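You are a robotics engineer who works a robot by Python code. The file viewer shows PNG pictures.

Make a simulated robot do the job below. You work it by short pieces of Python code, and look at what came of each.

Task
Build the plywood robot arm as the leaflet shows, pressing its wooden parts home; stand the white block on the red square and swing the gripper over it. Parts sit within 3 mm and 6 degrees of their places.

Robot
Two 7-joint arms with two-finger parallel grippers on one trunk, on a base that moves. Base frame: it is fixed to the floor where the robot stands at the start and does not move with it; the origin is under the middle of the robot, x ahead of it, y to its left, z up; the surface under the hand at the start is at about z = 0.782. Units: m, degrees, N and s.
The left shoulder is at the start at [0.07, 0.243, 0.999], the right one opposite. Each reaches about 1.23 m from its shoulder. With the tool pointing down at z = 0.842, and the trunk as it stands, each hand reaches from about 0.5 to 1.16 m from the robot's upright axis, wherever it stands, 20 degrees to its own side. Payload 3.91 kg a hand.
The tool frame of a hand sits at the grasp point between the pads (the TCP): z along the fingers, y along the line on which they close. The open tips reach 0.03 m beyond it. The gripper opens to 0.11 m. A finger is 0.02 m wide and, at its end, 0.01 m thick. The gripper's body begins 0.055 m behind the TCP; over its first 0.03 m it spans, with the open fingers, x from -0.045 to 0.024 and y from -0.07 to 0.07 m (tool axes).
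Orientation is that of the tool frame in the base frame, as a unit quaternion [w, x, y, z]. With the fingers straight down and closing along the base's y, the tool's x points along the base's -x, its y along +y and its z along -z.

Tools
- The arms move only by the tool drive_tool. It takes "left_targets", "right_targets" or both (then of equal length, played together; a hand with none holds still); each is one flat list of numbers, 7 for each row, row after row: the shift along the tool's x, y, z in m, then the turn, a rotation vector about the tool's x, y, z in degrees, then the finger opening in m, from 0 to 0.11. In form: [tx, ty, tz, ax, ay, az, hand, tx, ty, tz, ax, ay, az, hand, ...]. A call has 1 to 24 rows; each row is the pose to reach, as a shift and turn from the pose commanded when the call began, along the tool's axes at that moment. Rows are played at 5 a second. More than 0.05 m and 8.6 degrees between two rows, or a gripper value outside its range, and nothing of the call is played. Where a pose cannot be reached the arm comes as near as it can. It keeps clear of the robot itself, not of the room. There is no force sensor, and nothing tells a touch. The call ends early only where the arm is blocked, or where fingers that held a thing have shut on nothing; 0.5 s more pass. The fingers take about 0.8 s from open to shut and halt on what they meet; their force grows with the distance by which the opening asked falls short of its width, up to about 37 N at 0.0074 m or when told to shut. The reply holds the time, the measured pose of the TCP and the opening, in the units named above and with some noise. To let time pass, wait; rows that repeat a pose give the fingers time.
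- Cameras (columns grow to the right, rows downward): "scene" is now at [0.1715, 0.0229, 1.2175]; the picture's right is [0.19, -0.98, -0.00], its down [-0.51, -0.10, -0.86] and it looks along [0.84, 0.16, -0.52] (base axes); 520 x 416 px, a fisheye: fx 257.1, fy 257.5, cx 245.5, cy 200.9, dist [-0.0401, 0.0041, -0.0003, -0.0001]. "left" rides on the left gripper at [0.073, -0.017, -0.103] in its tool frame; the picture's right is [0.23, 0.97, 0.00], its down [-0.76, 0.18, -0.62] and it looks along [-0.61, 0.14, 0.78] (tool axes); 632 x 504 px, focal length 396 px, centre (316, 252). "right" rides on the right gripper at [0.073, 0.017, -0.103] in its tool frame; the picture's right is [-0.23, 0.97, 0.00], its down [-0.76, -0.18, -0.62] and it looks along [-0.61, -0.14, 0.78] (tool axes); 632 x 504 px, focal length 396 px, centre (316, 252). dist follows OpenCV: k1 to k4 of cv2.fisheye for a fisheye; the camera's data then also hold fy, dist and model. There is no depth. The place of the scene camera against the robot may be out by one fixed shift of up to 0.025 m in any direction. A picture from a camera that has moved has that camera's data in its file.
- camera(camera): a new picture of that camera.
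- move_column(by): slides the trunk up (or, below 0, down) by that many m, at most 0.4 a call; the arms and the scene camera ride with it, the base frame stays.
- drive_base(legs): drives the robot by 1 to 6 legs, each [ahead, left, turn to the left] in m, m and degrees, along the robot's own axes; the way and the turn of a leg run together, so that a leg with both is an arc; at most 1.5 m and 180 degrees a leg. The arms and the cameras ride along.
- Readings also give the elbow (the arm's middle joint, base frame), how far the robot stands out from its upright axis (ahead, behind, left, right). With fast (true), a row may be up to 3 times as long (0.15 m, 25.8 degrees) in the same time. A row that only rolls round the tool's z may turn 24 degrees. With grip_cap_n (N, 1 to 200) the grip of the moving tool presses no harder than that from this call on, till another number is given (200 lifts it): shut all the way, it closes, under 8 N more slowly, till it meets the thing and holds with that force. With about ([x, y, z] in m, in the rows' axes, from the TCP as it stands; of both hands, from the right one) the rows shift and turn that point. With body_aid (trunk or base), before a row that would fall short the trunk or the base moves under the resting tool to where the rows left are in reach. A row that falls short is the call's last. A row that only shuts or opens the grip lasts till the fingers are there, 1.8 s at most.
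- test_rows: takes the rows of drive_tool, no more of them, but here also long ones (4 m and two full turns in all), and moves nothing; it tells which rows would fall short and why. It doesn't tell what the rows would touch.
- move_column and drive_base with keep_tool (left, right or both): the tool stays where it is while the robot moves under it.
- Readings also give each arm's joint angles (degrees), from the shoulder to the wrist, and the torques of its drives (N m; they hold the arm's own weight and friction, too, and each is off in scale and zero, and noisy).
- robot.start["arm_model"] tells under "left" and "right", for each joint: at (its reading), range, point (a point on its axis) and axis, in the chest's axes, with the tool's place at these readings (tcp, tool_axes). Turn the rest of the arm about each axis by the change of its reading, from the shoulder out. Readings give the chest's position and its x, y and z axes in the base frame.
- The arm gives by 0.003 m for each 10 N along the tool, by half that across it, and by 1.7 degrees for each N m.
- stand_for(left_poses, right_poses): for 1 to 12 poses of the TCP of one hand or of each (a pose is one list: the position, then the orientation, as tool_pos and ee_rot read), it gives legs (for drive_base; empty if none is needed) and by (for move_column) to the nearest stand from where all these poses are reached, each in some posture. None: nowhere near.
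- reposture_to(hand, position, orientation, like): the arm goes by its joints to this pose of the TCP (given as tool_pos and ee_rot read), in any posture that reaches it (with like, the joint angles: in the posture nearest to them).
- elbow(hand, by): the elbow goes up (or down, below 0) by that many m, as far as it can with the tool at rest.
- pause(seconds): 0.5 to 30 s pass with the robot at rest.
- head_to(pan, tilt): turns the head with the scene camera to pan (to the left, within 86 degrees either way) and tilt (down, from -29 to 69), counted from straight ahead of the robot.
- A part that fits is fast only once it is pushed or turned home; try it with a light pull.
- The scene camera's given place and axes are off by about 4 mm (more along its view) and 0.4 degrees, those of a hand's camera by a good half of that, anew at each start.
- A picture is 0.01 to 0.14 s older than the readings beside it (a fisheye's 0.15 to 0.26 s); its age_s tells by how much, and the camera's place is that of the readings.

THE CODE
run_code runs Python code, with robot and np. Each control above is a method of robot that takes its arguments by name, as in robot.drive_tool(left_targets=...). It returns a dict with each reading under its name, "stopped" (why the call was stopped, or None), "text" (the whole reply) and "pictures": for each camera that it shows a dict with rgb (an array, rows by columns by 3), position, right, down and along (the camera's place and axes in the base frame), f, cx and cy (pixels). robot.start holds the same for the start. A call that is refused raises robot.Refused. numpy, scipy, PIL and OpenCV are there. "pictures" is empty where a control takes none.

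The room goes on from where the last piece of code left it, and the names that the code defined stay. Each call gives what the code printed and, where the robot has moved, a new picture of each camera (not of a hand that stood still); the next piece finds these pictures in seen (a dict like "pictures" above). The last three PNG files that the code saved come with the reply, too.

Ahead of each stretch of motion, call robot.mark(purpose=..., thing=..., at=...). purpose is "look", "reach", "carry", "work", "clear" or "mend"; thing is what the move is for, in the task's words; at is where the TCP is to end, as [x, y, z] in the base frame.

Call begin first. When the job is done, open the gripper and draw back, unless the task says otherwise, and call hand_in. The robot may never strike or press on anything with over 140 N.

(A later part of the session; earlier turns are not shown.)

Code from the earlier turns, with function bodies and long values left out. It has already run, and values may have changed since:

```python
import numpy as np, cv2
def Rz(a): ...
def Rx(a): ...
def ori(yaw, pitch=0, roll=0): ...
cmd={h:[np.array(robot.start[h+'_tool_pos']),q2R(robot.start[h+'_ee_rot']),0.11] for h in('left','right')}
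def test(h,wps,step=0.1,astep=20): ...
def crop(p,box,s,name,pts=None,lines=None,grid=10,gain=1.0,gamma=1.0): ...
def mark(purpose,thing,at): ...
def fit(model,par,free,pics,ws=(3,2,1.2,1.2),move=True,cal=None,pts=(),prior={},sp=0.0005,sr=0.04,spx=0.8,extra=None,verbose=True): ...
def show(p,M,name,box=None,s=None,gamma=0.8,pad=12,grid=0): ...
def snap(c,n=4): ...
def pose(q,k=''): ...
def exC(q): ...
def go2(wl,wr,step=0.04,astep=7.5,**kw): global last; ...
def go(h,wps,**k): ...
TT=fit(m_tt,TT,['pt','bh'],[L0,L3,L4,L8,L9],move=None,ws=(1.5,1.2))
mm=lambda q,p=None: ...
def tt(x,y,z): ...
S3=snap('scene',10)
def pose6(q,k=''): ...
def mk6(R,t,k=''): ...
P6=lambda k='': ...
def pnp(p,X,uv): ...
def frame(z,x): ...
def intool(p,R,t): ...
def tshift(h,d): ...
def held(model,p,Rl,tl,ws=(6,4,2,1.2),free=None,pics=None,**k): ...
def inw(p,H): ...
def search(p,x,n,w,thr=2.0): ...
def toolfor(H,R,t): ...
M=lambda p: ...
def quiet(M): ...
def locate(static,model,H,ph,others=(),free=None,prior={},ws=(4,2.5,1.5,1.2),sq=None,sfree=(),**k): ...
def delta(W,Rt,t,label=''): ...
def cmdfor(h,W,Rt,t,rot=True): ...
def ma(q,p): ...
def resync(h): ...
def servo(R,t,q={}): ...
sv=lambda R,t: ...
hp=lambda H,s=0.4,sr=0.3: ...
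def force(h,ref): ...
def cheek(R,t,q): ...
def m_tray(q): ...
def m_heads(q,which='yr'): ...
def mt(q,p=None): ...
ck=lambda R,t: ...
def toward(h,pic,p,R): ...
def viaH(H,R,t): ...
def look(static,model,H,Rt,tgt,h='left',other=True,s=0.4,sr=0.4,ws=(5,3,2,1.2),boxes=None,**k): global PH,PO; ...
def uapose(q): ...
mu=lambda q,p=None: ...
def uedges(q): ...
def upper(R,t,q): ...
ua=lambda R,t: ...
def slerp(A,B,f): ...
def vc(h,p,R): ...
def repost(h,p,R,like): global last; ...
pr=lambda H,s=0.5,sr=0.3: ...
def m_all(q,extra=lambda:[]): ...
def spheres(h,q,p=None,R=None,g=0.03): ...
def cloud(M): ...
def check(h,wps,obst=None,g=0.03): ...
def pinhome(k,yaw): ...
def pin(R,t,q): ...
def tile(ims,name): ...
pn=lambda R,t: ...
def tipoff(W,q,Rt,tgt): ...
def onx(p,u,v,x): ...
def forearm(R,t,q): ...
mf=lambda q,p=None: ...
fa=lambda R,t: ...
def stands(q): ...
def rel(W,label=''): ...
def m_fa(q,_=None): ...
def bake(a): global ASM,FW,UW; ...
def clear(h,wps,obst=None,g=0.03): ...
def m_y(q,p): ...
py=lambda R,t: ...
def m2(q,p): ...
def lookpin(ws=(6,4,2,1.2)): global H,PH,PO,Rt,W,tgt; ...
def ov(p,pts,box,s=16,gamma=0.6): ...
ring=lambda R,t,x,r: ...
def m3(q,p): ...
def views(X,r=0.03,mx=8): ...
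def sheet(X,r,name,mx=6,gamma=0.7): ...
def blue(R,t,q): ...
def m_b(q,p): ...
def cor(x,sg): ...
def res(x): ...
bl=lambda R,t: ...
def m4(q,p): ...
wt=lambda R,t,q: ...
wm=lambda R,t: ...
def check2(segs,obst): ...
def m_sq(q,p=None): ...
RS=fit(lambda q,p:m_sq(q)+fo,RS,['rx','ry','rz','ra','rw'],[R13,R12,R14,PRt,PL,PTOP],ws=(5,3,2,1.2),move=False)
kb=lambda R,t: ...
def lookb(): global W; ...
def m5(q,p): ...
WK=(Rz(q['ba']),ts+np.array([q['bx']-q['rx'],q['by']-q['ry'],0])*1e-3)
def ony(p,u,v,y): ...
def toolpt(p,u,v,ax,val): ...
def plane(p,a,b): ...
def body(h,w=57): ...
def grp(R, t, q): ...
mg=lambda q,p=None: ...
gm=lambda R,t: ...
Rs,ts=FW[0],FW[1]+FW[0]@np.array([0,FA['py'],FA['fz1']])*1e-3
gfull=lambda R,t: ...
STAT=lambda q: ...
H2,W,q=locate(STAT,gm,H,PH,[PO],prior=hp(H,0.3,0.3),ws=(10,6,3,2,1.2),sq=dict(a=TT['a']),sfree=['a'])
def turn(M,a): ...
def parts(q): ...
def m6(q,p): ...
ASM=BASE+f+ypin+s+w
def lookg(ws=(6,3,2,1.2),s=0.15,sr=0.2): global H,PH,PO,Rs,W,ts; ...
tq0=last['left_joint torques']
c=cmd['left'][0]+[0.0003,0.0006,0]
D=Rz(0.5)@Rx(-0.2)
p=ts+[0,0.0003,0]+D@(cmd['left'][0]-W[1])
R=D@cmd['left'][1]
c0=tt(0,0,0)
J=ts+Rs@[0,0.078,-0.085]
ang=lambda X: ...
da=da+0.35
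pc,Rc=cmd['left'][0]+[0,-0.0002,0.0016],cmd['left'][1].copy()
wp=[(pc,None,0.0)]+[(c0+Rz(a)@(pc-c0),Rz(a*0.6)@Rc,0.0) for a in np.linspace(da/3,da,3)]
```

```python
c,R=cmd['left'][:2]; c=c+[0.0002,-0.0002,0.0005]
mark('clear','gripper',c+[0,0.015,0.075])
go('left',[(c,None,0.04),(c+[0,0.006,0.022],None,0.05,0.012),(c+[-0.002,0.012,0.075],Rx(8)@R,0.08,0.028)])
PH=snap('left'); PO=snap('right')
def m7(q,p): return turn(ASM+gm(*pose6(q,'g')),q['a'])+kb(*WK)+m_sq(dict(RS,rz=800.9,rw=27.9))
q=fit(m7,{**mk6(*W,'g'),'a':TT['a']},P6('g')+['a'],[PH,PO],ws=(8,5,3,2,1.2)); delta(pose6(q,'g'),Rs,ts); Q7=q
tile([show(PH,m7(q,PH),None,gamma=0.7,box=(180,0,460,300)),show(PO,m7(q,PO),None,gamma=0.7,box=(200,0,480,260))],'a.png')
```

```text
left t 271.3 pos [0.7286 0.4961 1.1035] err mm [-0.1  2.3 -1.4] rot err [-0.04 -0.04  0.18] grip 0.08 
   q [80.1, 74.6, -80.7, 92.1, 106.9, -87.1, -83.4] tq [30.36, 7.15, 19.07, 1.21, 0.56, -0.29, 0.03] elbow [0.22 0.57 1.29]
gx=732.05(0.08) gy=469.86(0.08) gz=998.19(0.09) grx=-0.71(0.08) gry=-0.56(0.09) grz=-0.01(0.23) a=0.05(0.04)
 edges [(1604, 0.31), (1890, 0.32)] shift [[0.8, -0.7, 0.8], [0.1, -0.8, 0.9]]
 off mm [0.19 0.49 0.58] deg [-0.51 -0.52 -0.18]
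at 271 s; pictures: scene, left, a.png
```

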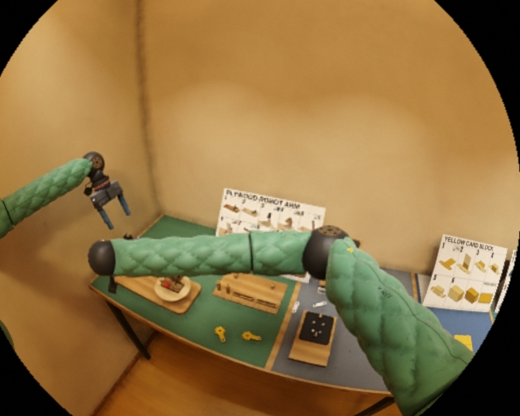

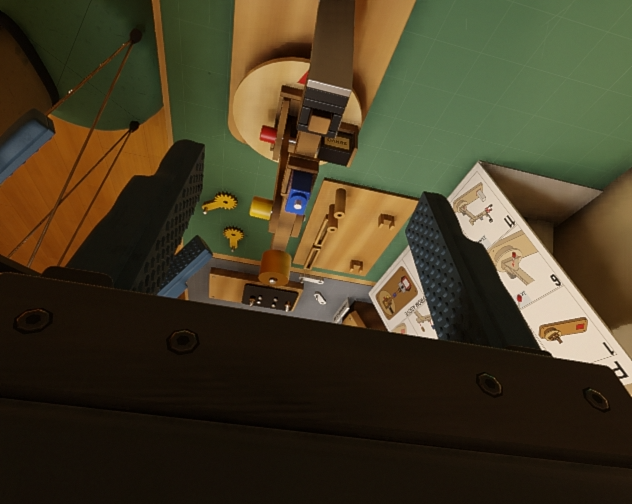

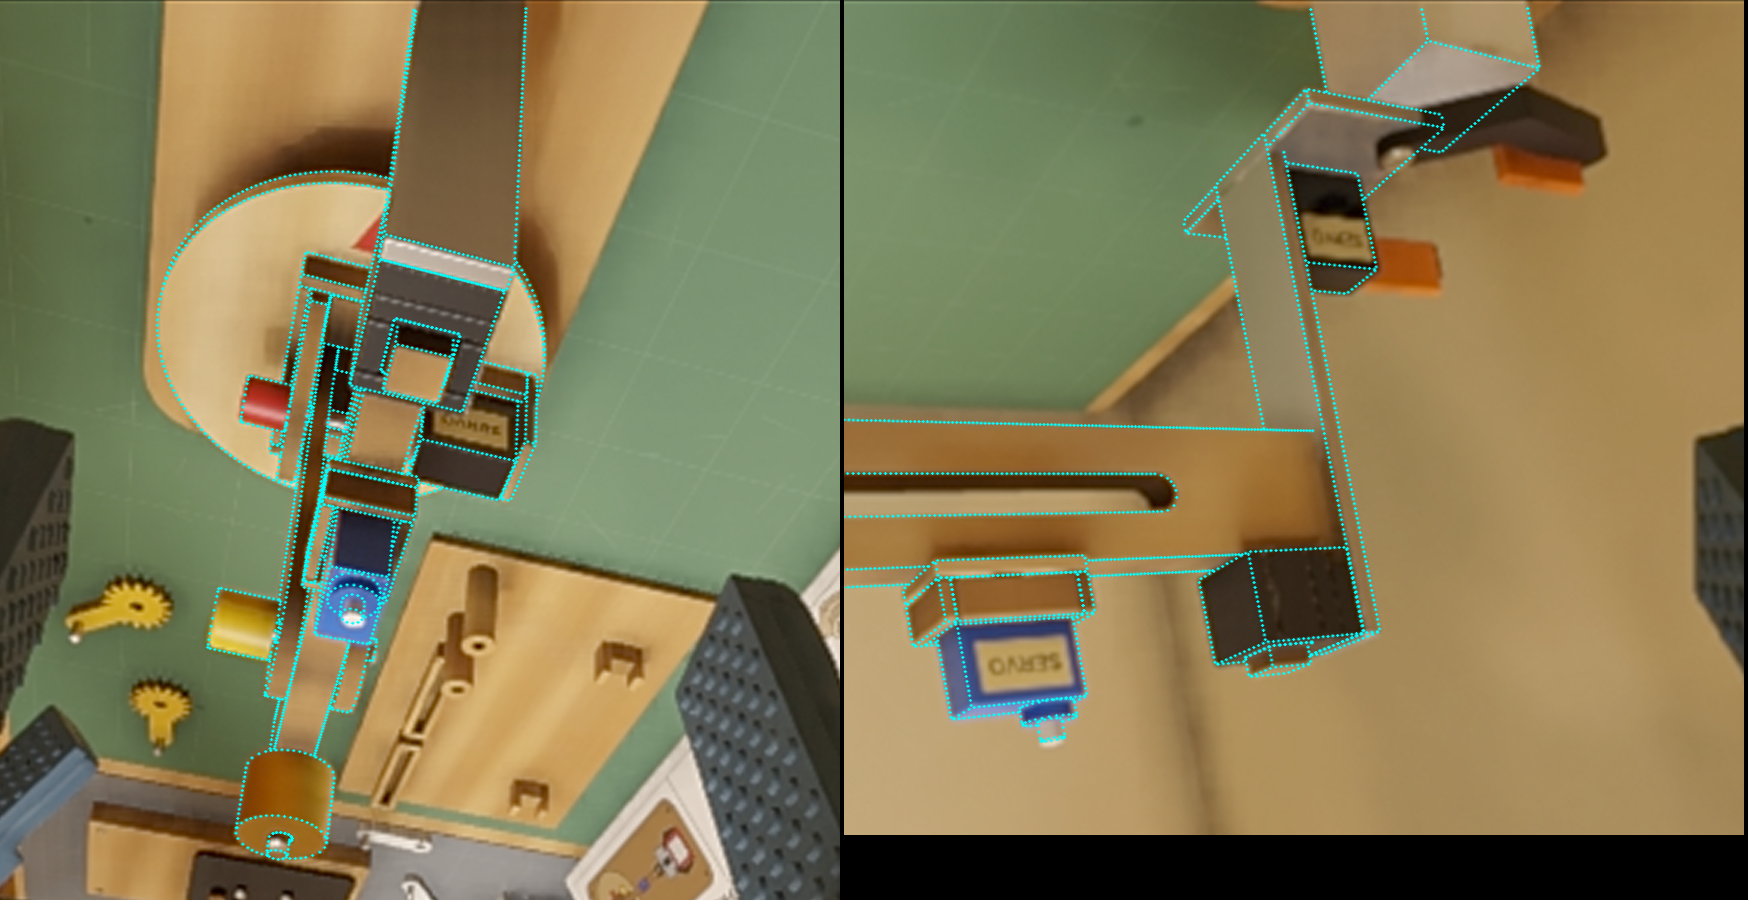

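```python
GW=pose6(Q7,'g'); FULL=ASM+gfull(*GW)+kb(*WK)
wl=[(np.array([0.69,0.49,1.14]),ori(-80,30),0.1),(np.array([0.58,0.46,1.16]),ori(-55,18),0.11)]
wr=[(np.array([0.585,0.29,1.045]),ori(42,47),0.11),(np.array([0.58,0.07,1.03]),ori(58,42),0.11)]
check2([(wl,wr)],FULL); test('left',wl); test('right',wr)
mark('clear','plywood robot arm',wl[-1][0])
go2(wl,wr)
PH=snap('left'); PO=snap('right'); S6=snap('scene')
def m8(q,p): return turn(ASM+gm(*pose6(q,'g')),q['a'])+kb(*pose(q,'b'))+m_sq(dict(RS,rz=800.9,rw=27.9))
q=fit(m8,{**mk6(*GW,'g'),'a':TT['a'],'bx':732.7,'by':548.2,'bz':801.0,'ba':0},P6('g')+['a','bx','by','ba'],[PH,PO],ws=(8,5,3,2,1.2),prior=dict(bx=(732.7,1),by=(548.2,1))); delta(pose6(q,'g'),Rs,ts)
tile([crop(S6,(80,200,240,340),5,None,grid=0),crop(PO,(150,0,500,330),2.4,None,grid=0,gamma=0.7)[::-1,::-1]],'a.png')
tile([crop(S3,(190,215,480,400),3,None,grid=0),crop(S6,(190,215,480,400),3,None,grid=0)],'b.png')
```

```text
9 rows; e 0.000 [ 81.  93. -79. 116. 103. -79. -44.] [  78.   18. -100.  130. -148.   72. -106.] {'left': array([0.05, 0.58, 1.32]), 'right': array([ 0.76, -0.47,  1.21])} arms 0.107 finger finger model 0.051 right finger
every row is in reach
every row is in reach
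left t 274.2 pos [0.5818 0.459  1.1614] err mm [ 1.8 -1.   1.4] rot err [-0.01 -0.09  0.25] grip 0.1098 
   q [79.3, 93.4, -76.6, 116.3, 103.7, -78.7, -43.6] tq [15.41, 8.19, 18.27, 0.11, 0.51, -0.11, 0.02] elbow [0.04 0.57 1.33]
right t 274.2 pos [0.5816 0.0696 1.0317] err mm [ 1.6 -0.4  1.7] rot err [ 0.21  0.13 -0.06] grip 0.1083 
   q [78.4, 18.2, -99.2, 130.8, -147.2, 72.7, -106.0] tq [42.94, -1.98, 14.96, 6.68, -0.65, -0.14, 0.26] elbow [ 0.76 -0.48  1.21]
gx=732.25(0.18) gy=469.89(0.10) gz=998.10(0.16) grx=-0.38(0.08) gry=0.08(0.12) grz=-0.70(0.26) a=-0.05(0.05) bx=732.99(0.17) by=548.30(0.18) ba=0.50(0.53)
 edges [(1954, 0.26), (1671, 0.33)] shift [[0.6, 0.0, -0.0], [0.4, 1.1, 1.6]]
 off mm [0.4  0.52 0.49] deg [-0.89 -0.44 -0.88]
at 274 s; pictures: scene, right, left, a.png, b.png
```

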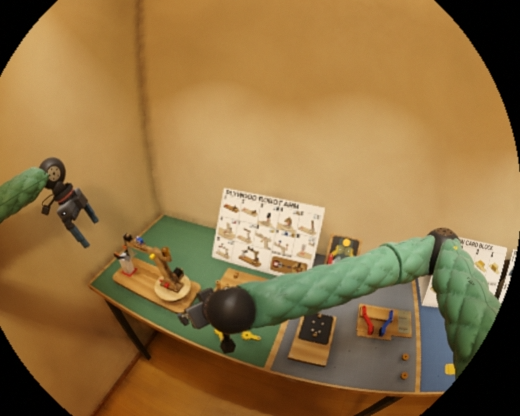

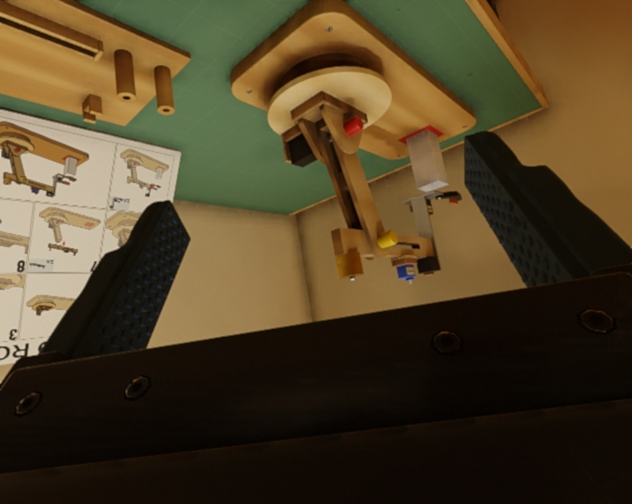

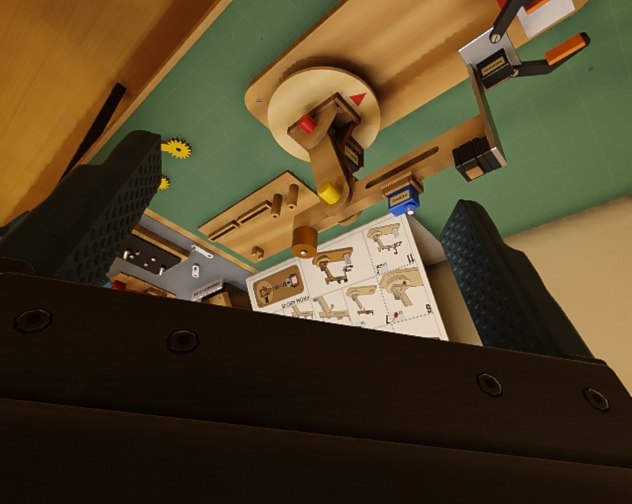

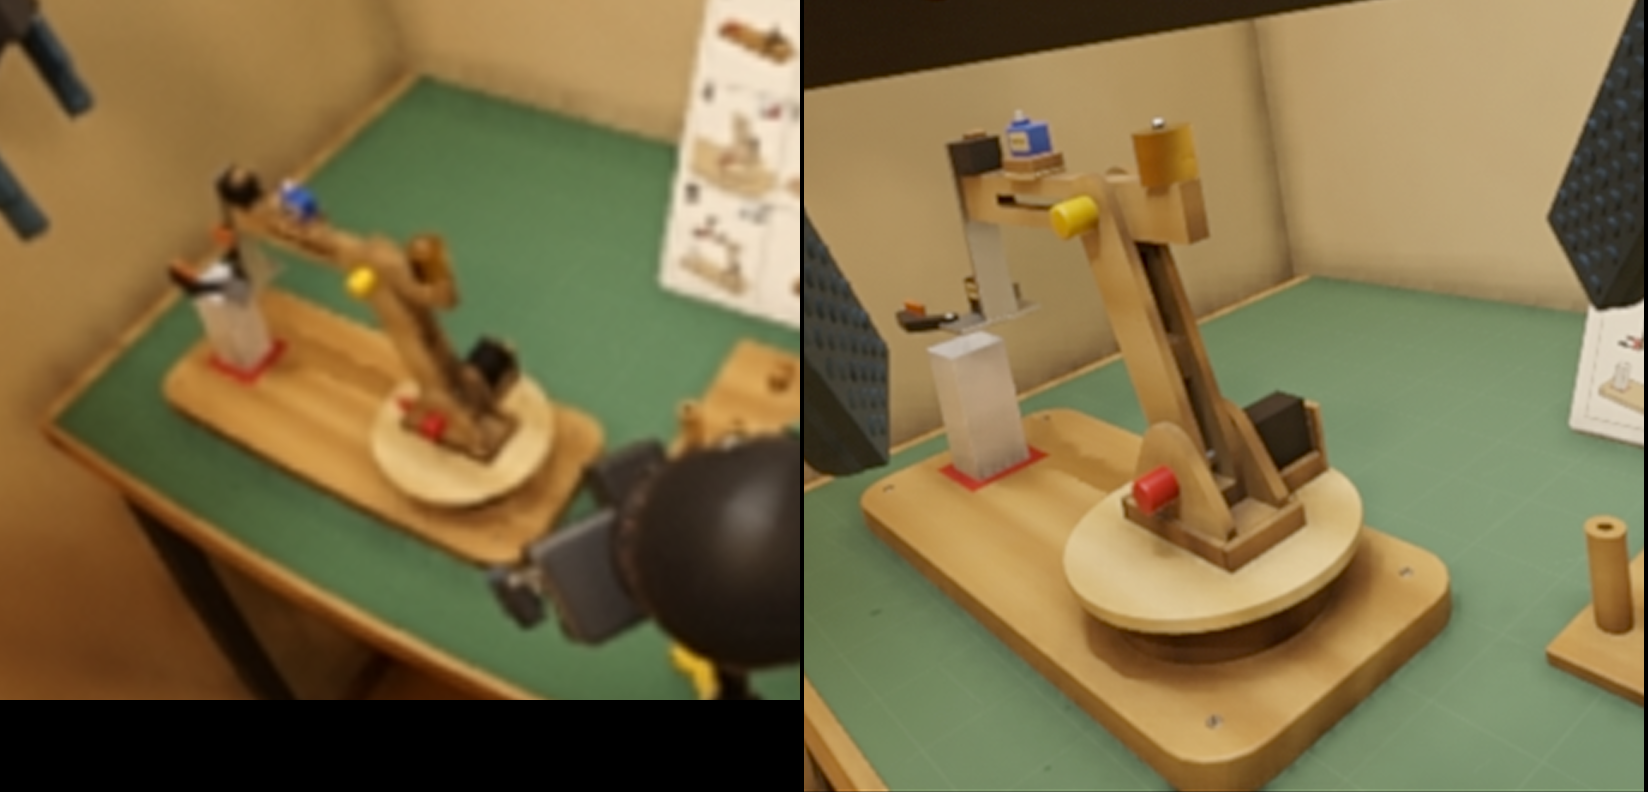

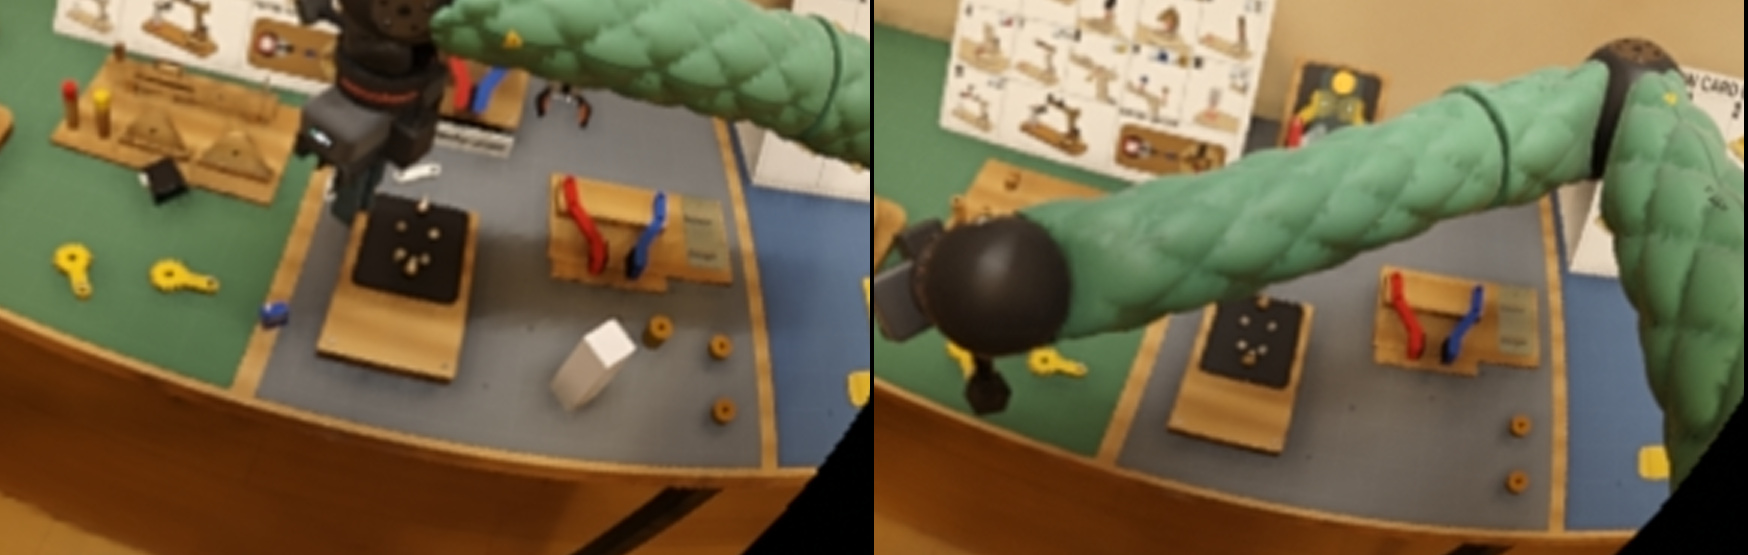

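```python
cen=lambda m:m['V'].mean(0)
for i,m in enumerate(ASM): print(i,(cen(m)*1e3).round(),(np.ptp(m['V'],axis=0)*1e3).round(),end=' | ')
M=m8(q,0)
tile([show(PO,M,None,gamma=0.65,box=(260,60,470,295)),show(PH,M,None,gamma=0.65,box=(255,50,520,270))],'a.png')
```

```text
0 [732. 310. 832.] [137. 137.   6.] | 1 [753. 310. 840.] [ 3. 71. 11.] | 2 [732. 348. 841.] [45.  4. 12.] | 3 [732. 335. 840.] [24. 20. 11.] | 4 [774. 322. 841.] [39.  4. 11.] | 5 [711. 310. 840.] [ 3. 71. 11.] | 6 [732. 272. 841.] [45.  4. 12.] | 7 [732. 285. 840.] [24. 20. 11.] | 8 [774. 297. 841.] [39.  4. 11.] | 9 [796. 310. 852.] [ 4. 29. 34.] | 10 [775. 310. 855.] [33. 20. 40.] | 11 [757. 310. 838.] [ 3. 20.  6.] | 12 [757. 310. 865.] [ 3. 16. 16.] | 13 [748. 310. 875.] [ 6. 70. 55.] | 14 [748. 310. 865.] [6. 6. 6.] | 15 [717. 310. 875.] [ 7. 70. 56.] | 16 [717. 310. 865.] [6. 6. 6.] | 17 [706. 310. 864.] [15. 16. 16.] | 18 [734. 310. 864.] [41.  6.  6.] | 19 [741. 339. 961.] [  5.  67. 167.] | 20 [741. 310. 865.] [5. 6. 6.] | 21 [741. 345. 984.] [5. 6. 6.] | 22 [724. 339. 961.] [  5.  67. 167.] | 23 [724. 310. 865.] [5. 6. 6.] | 24 [724. 345. 984.] [5. 6. 6.] | 25 [733. 310. 846.] [13. 30. 23.] | 26 [733. 345. 962.] [13. 20. 19.] | 27 [733. 322. 914.] [13. 19. 18.] | 28 [732. 384. 985.] [ 13. 203.  27.] | 29 [733. 344. 985.] [12.  6.  6.] | 30 [732. 412. 985.] [12. 73.  8.] | 31 [732. 360. 968.] [12.  7.  8.] | 32 [733. 329. 968.] [12.  7.  8.] | 33 [ 733.  296. 1011.] [ 6.  6. 27.] | 34 [ 732.  469. 1009.] [ 9. 10. 23.] | 35 [732. 409. 999.] [19. 29.  3.] | 36 [ 740.  410. 1005.] [ 3. 25.  8.] | 37 [ 732.  423. 1005.] [19.  2.  8.] | 38 [ 724.  409. 1005.] [ 3. 25.  8.] | 39 [ 732.  396. 1005.] [19.  2.  8.] | 40 [712. 345. 984.] [16. 16. 16.] | 41 [734. 345. 984.] [27.  6.  6.] | 42 [ 732.  410.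 1012.] [13. 23. 23.] | 43 [ 732.  415. 1025.] [10. 10.  3.] | 44 [ 732.  415. 1028.] [5. 5. 4.] | 45 [ 734.  296. 1009.] [26. 26. 22.] | 46 [ 734.  296. 1019.] [6. 6. 0.] |
at 274 s; pictures: a.png
```

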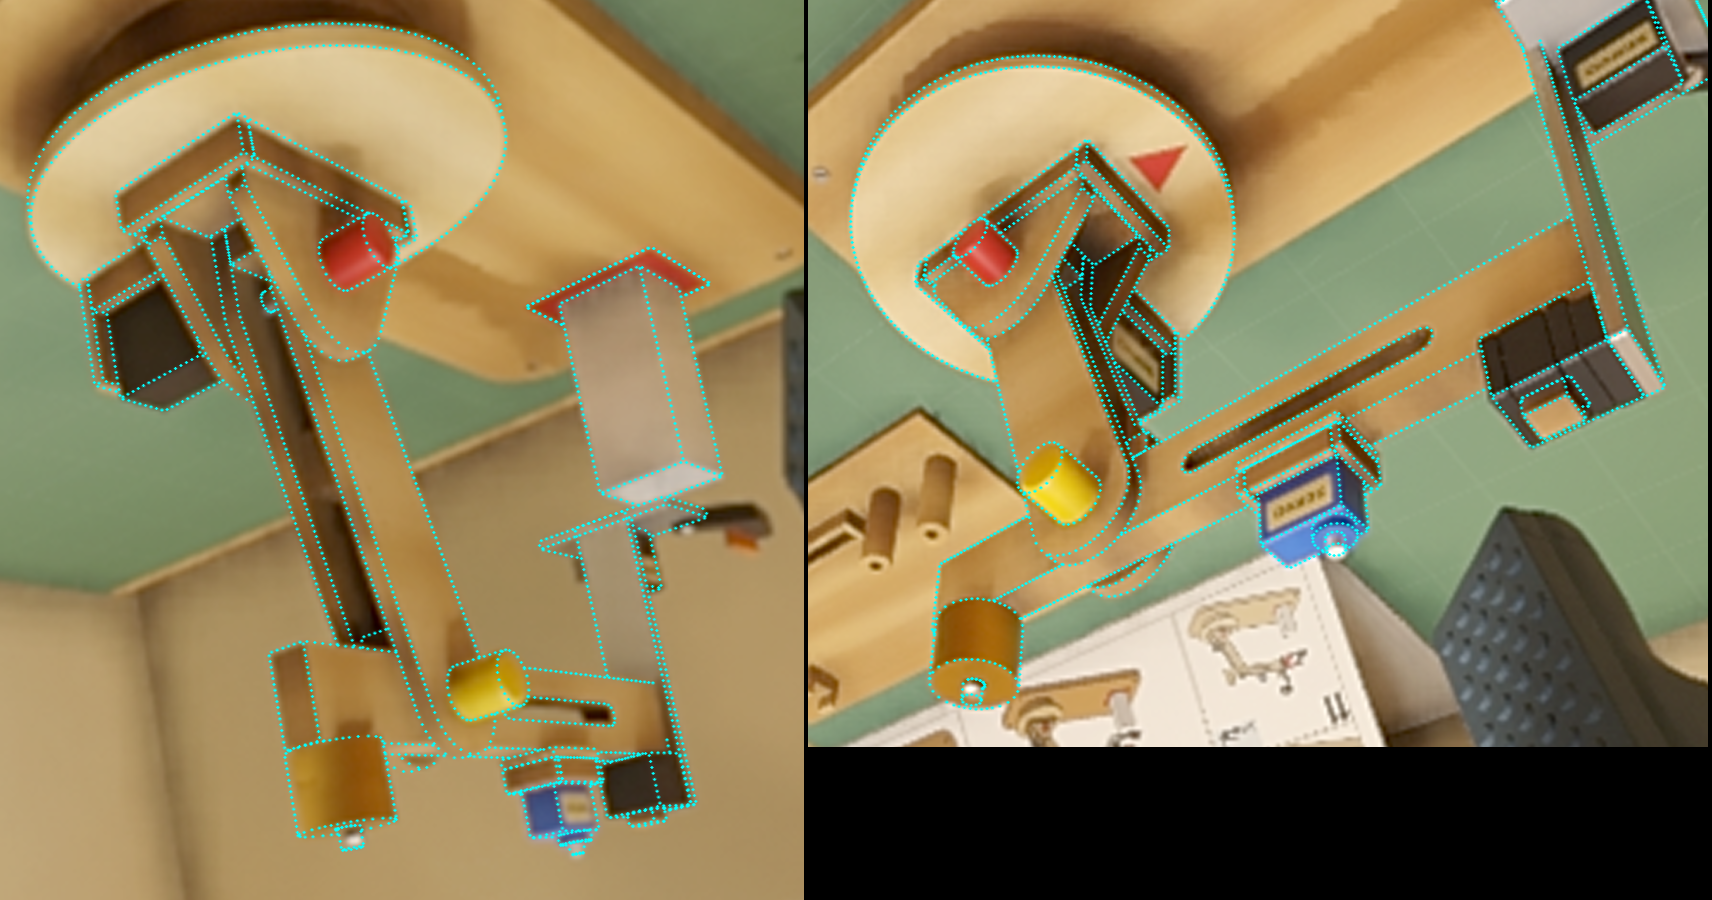

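Request:
hand_in()

```text
Handed in.
```

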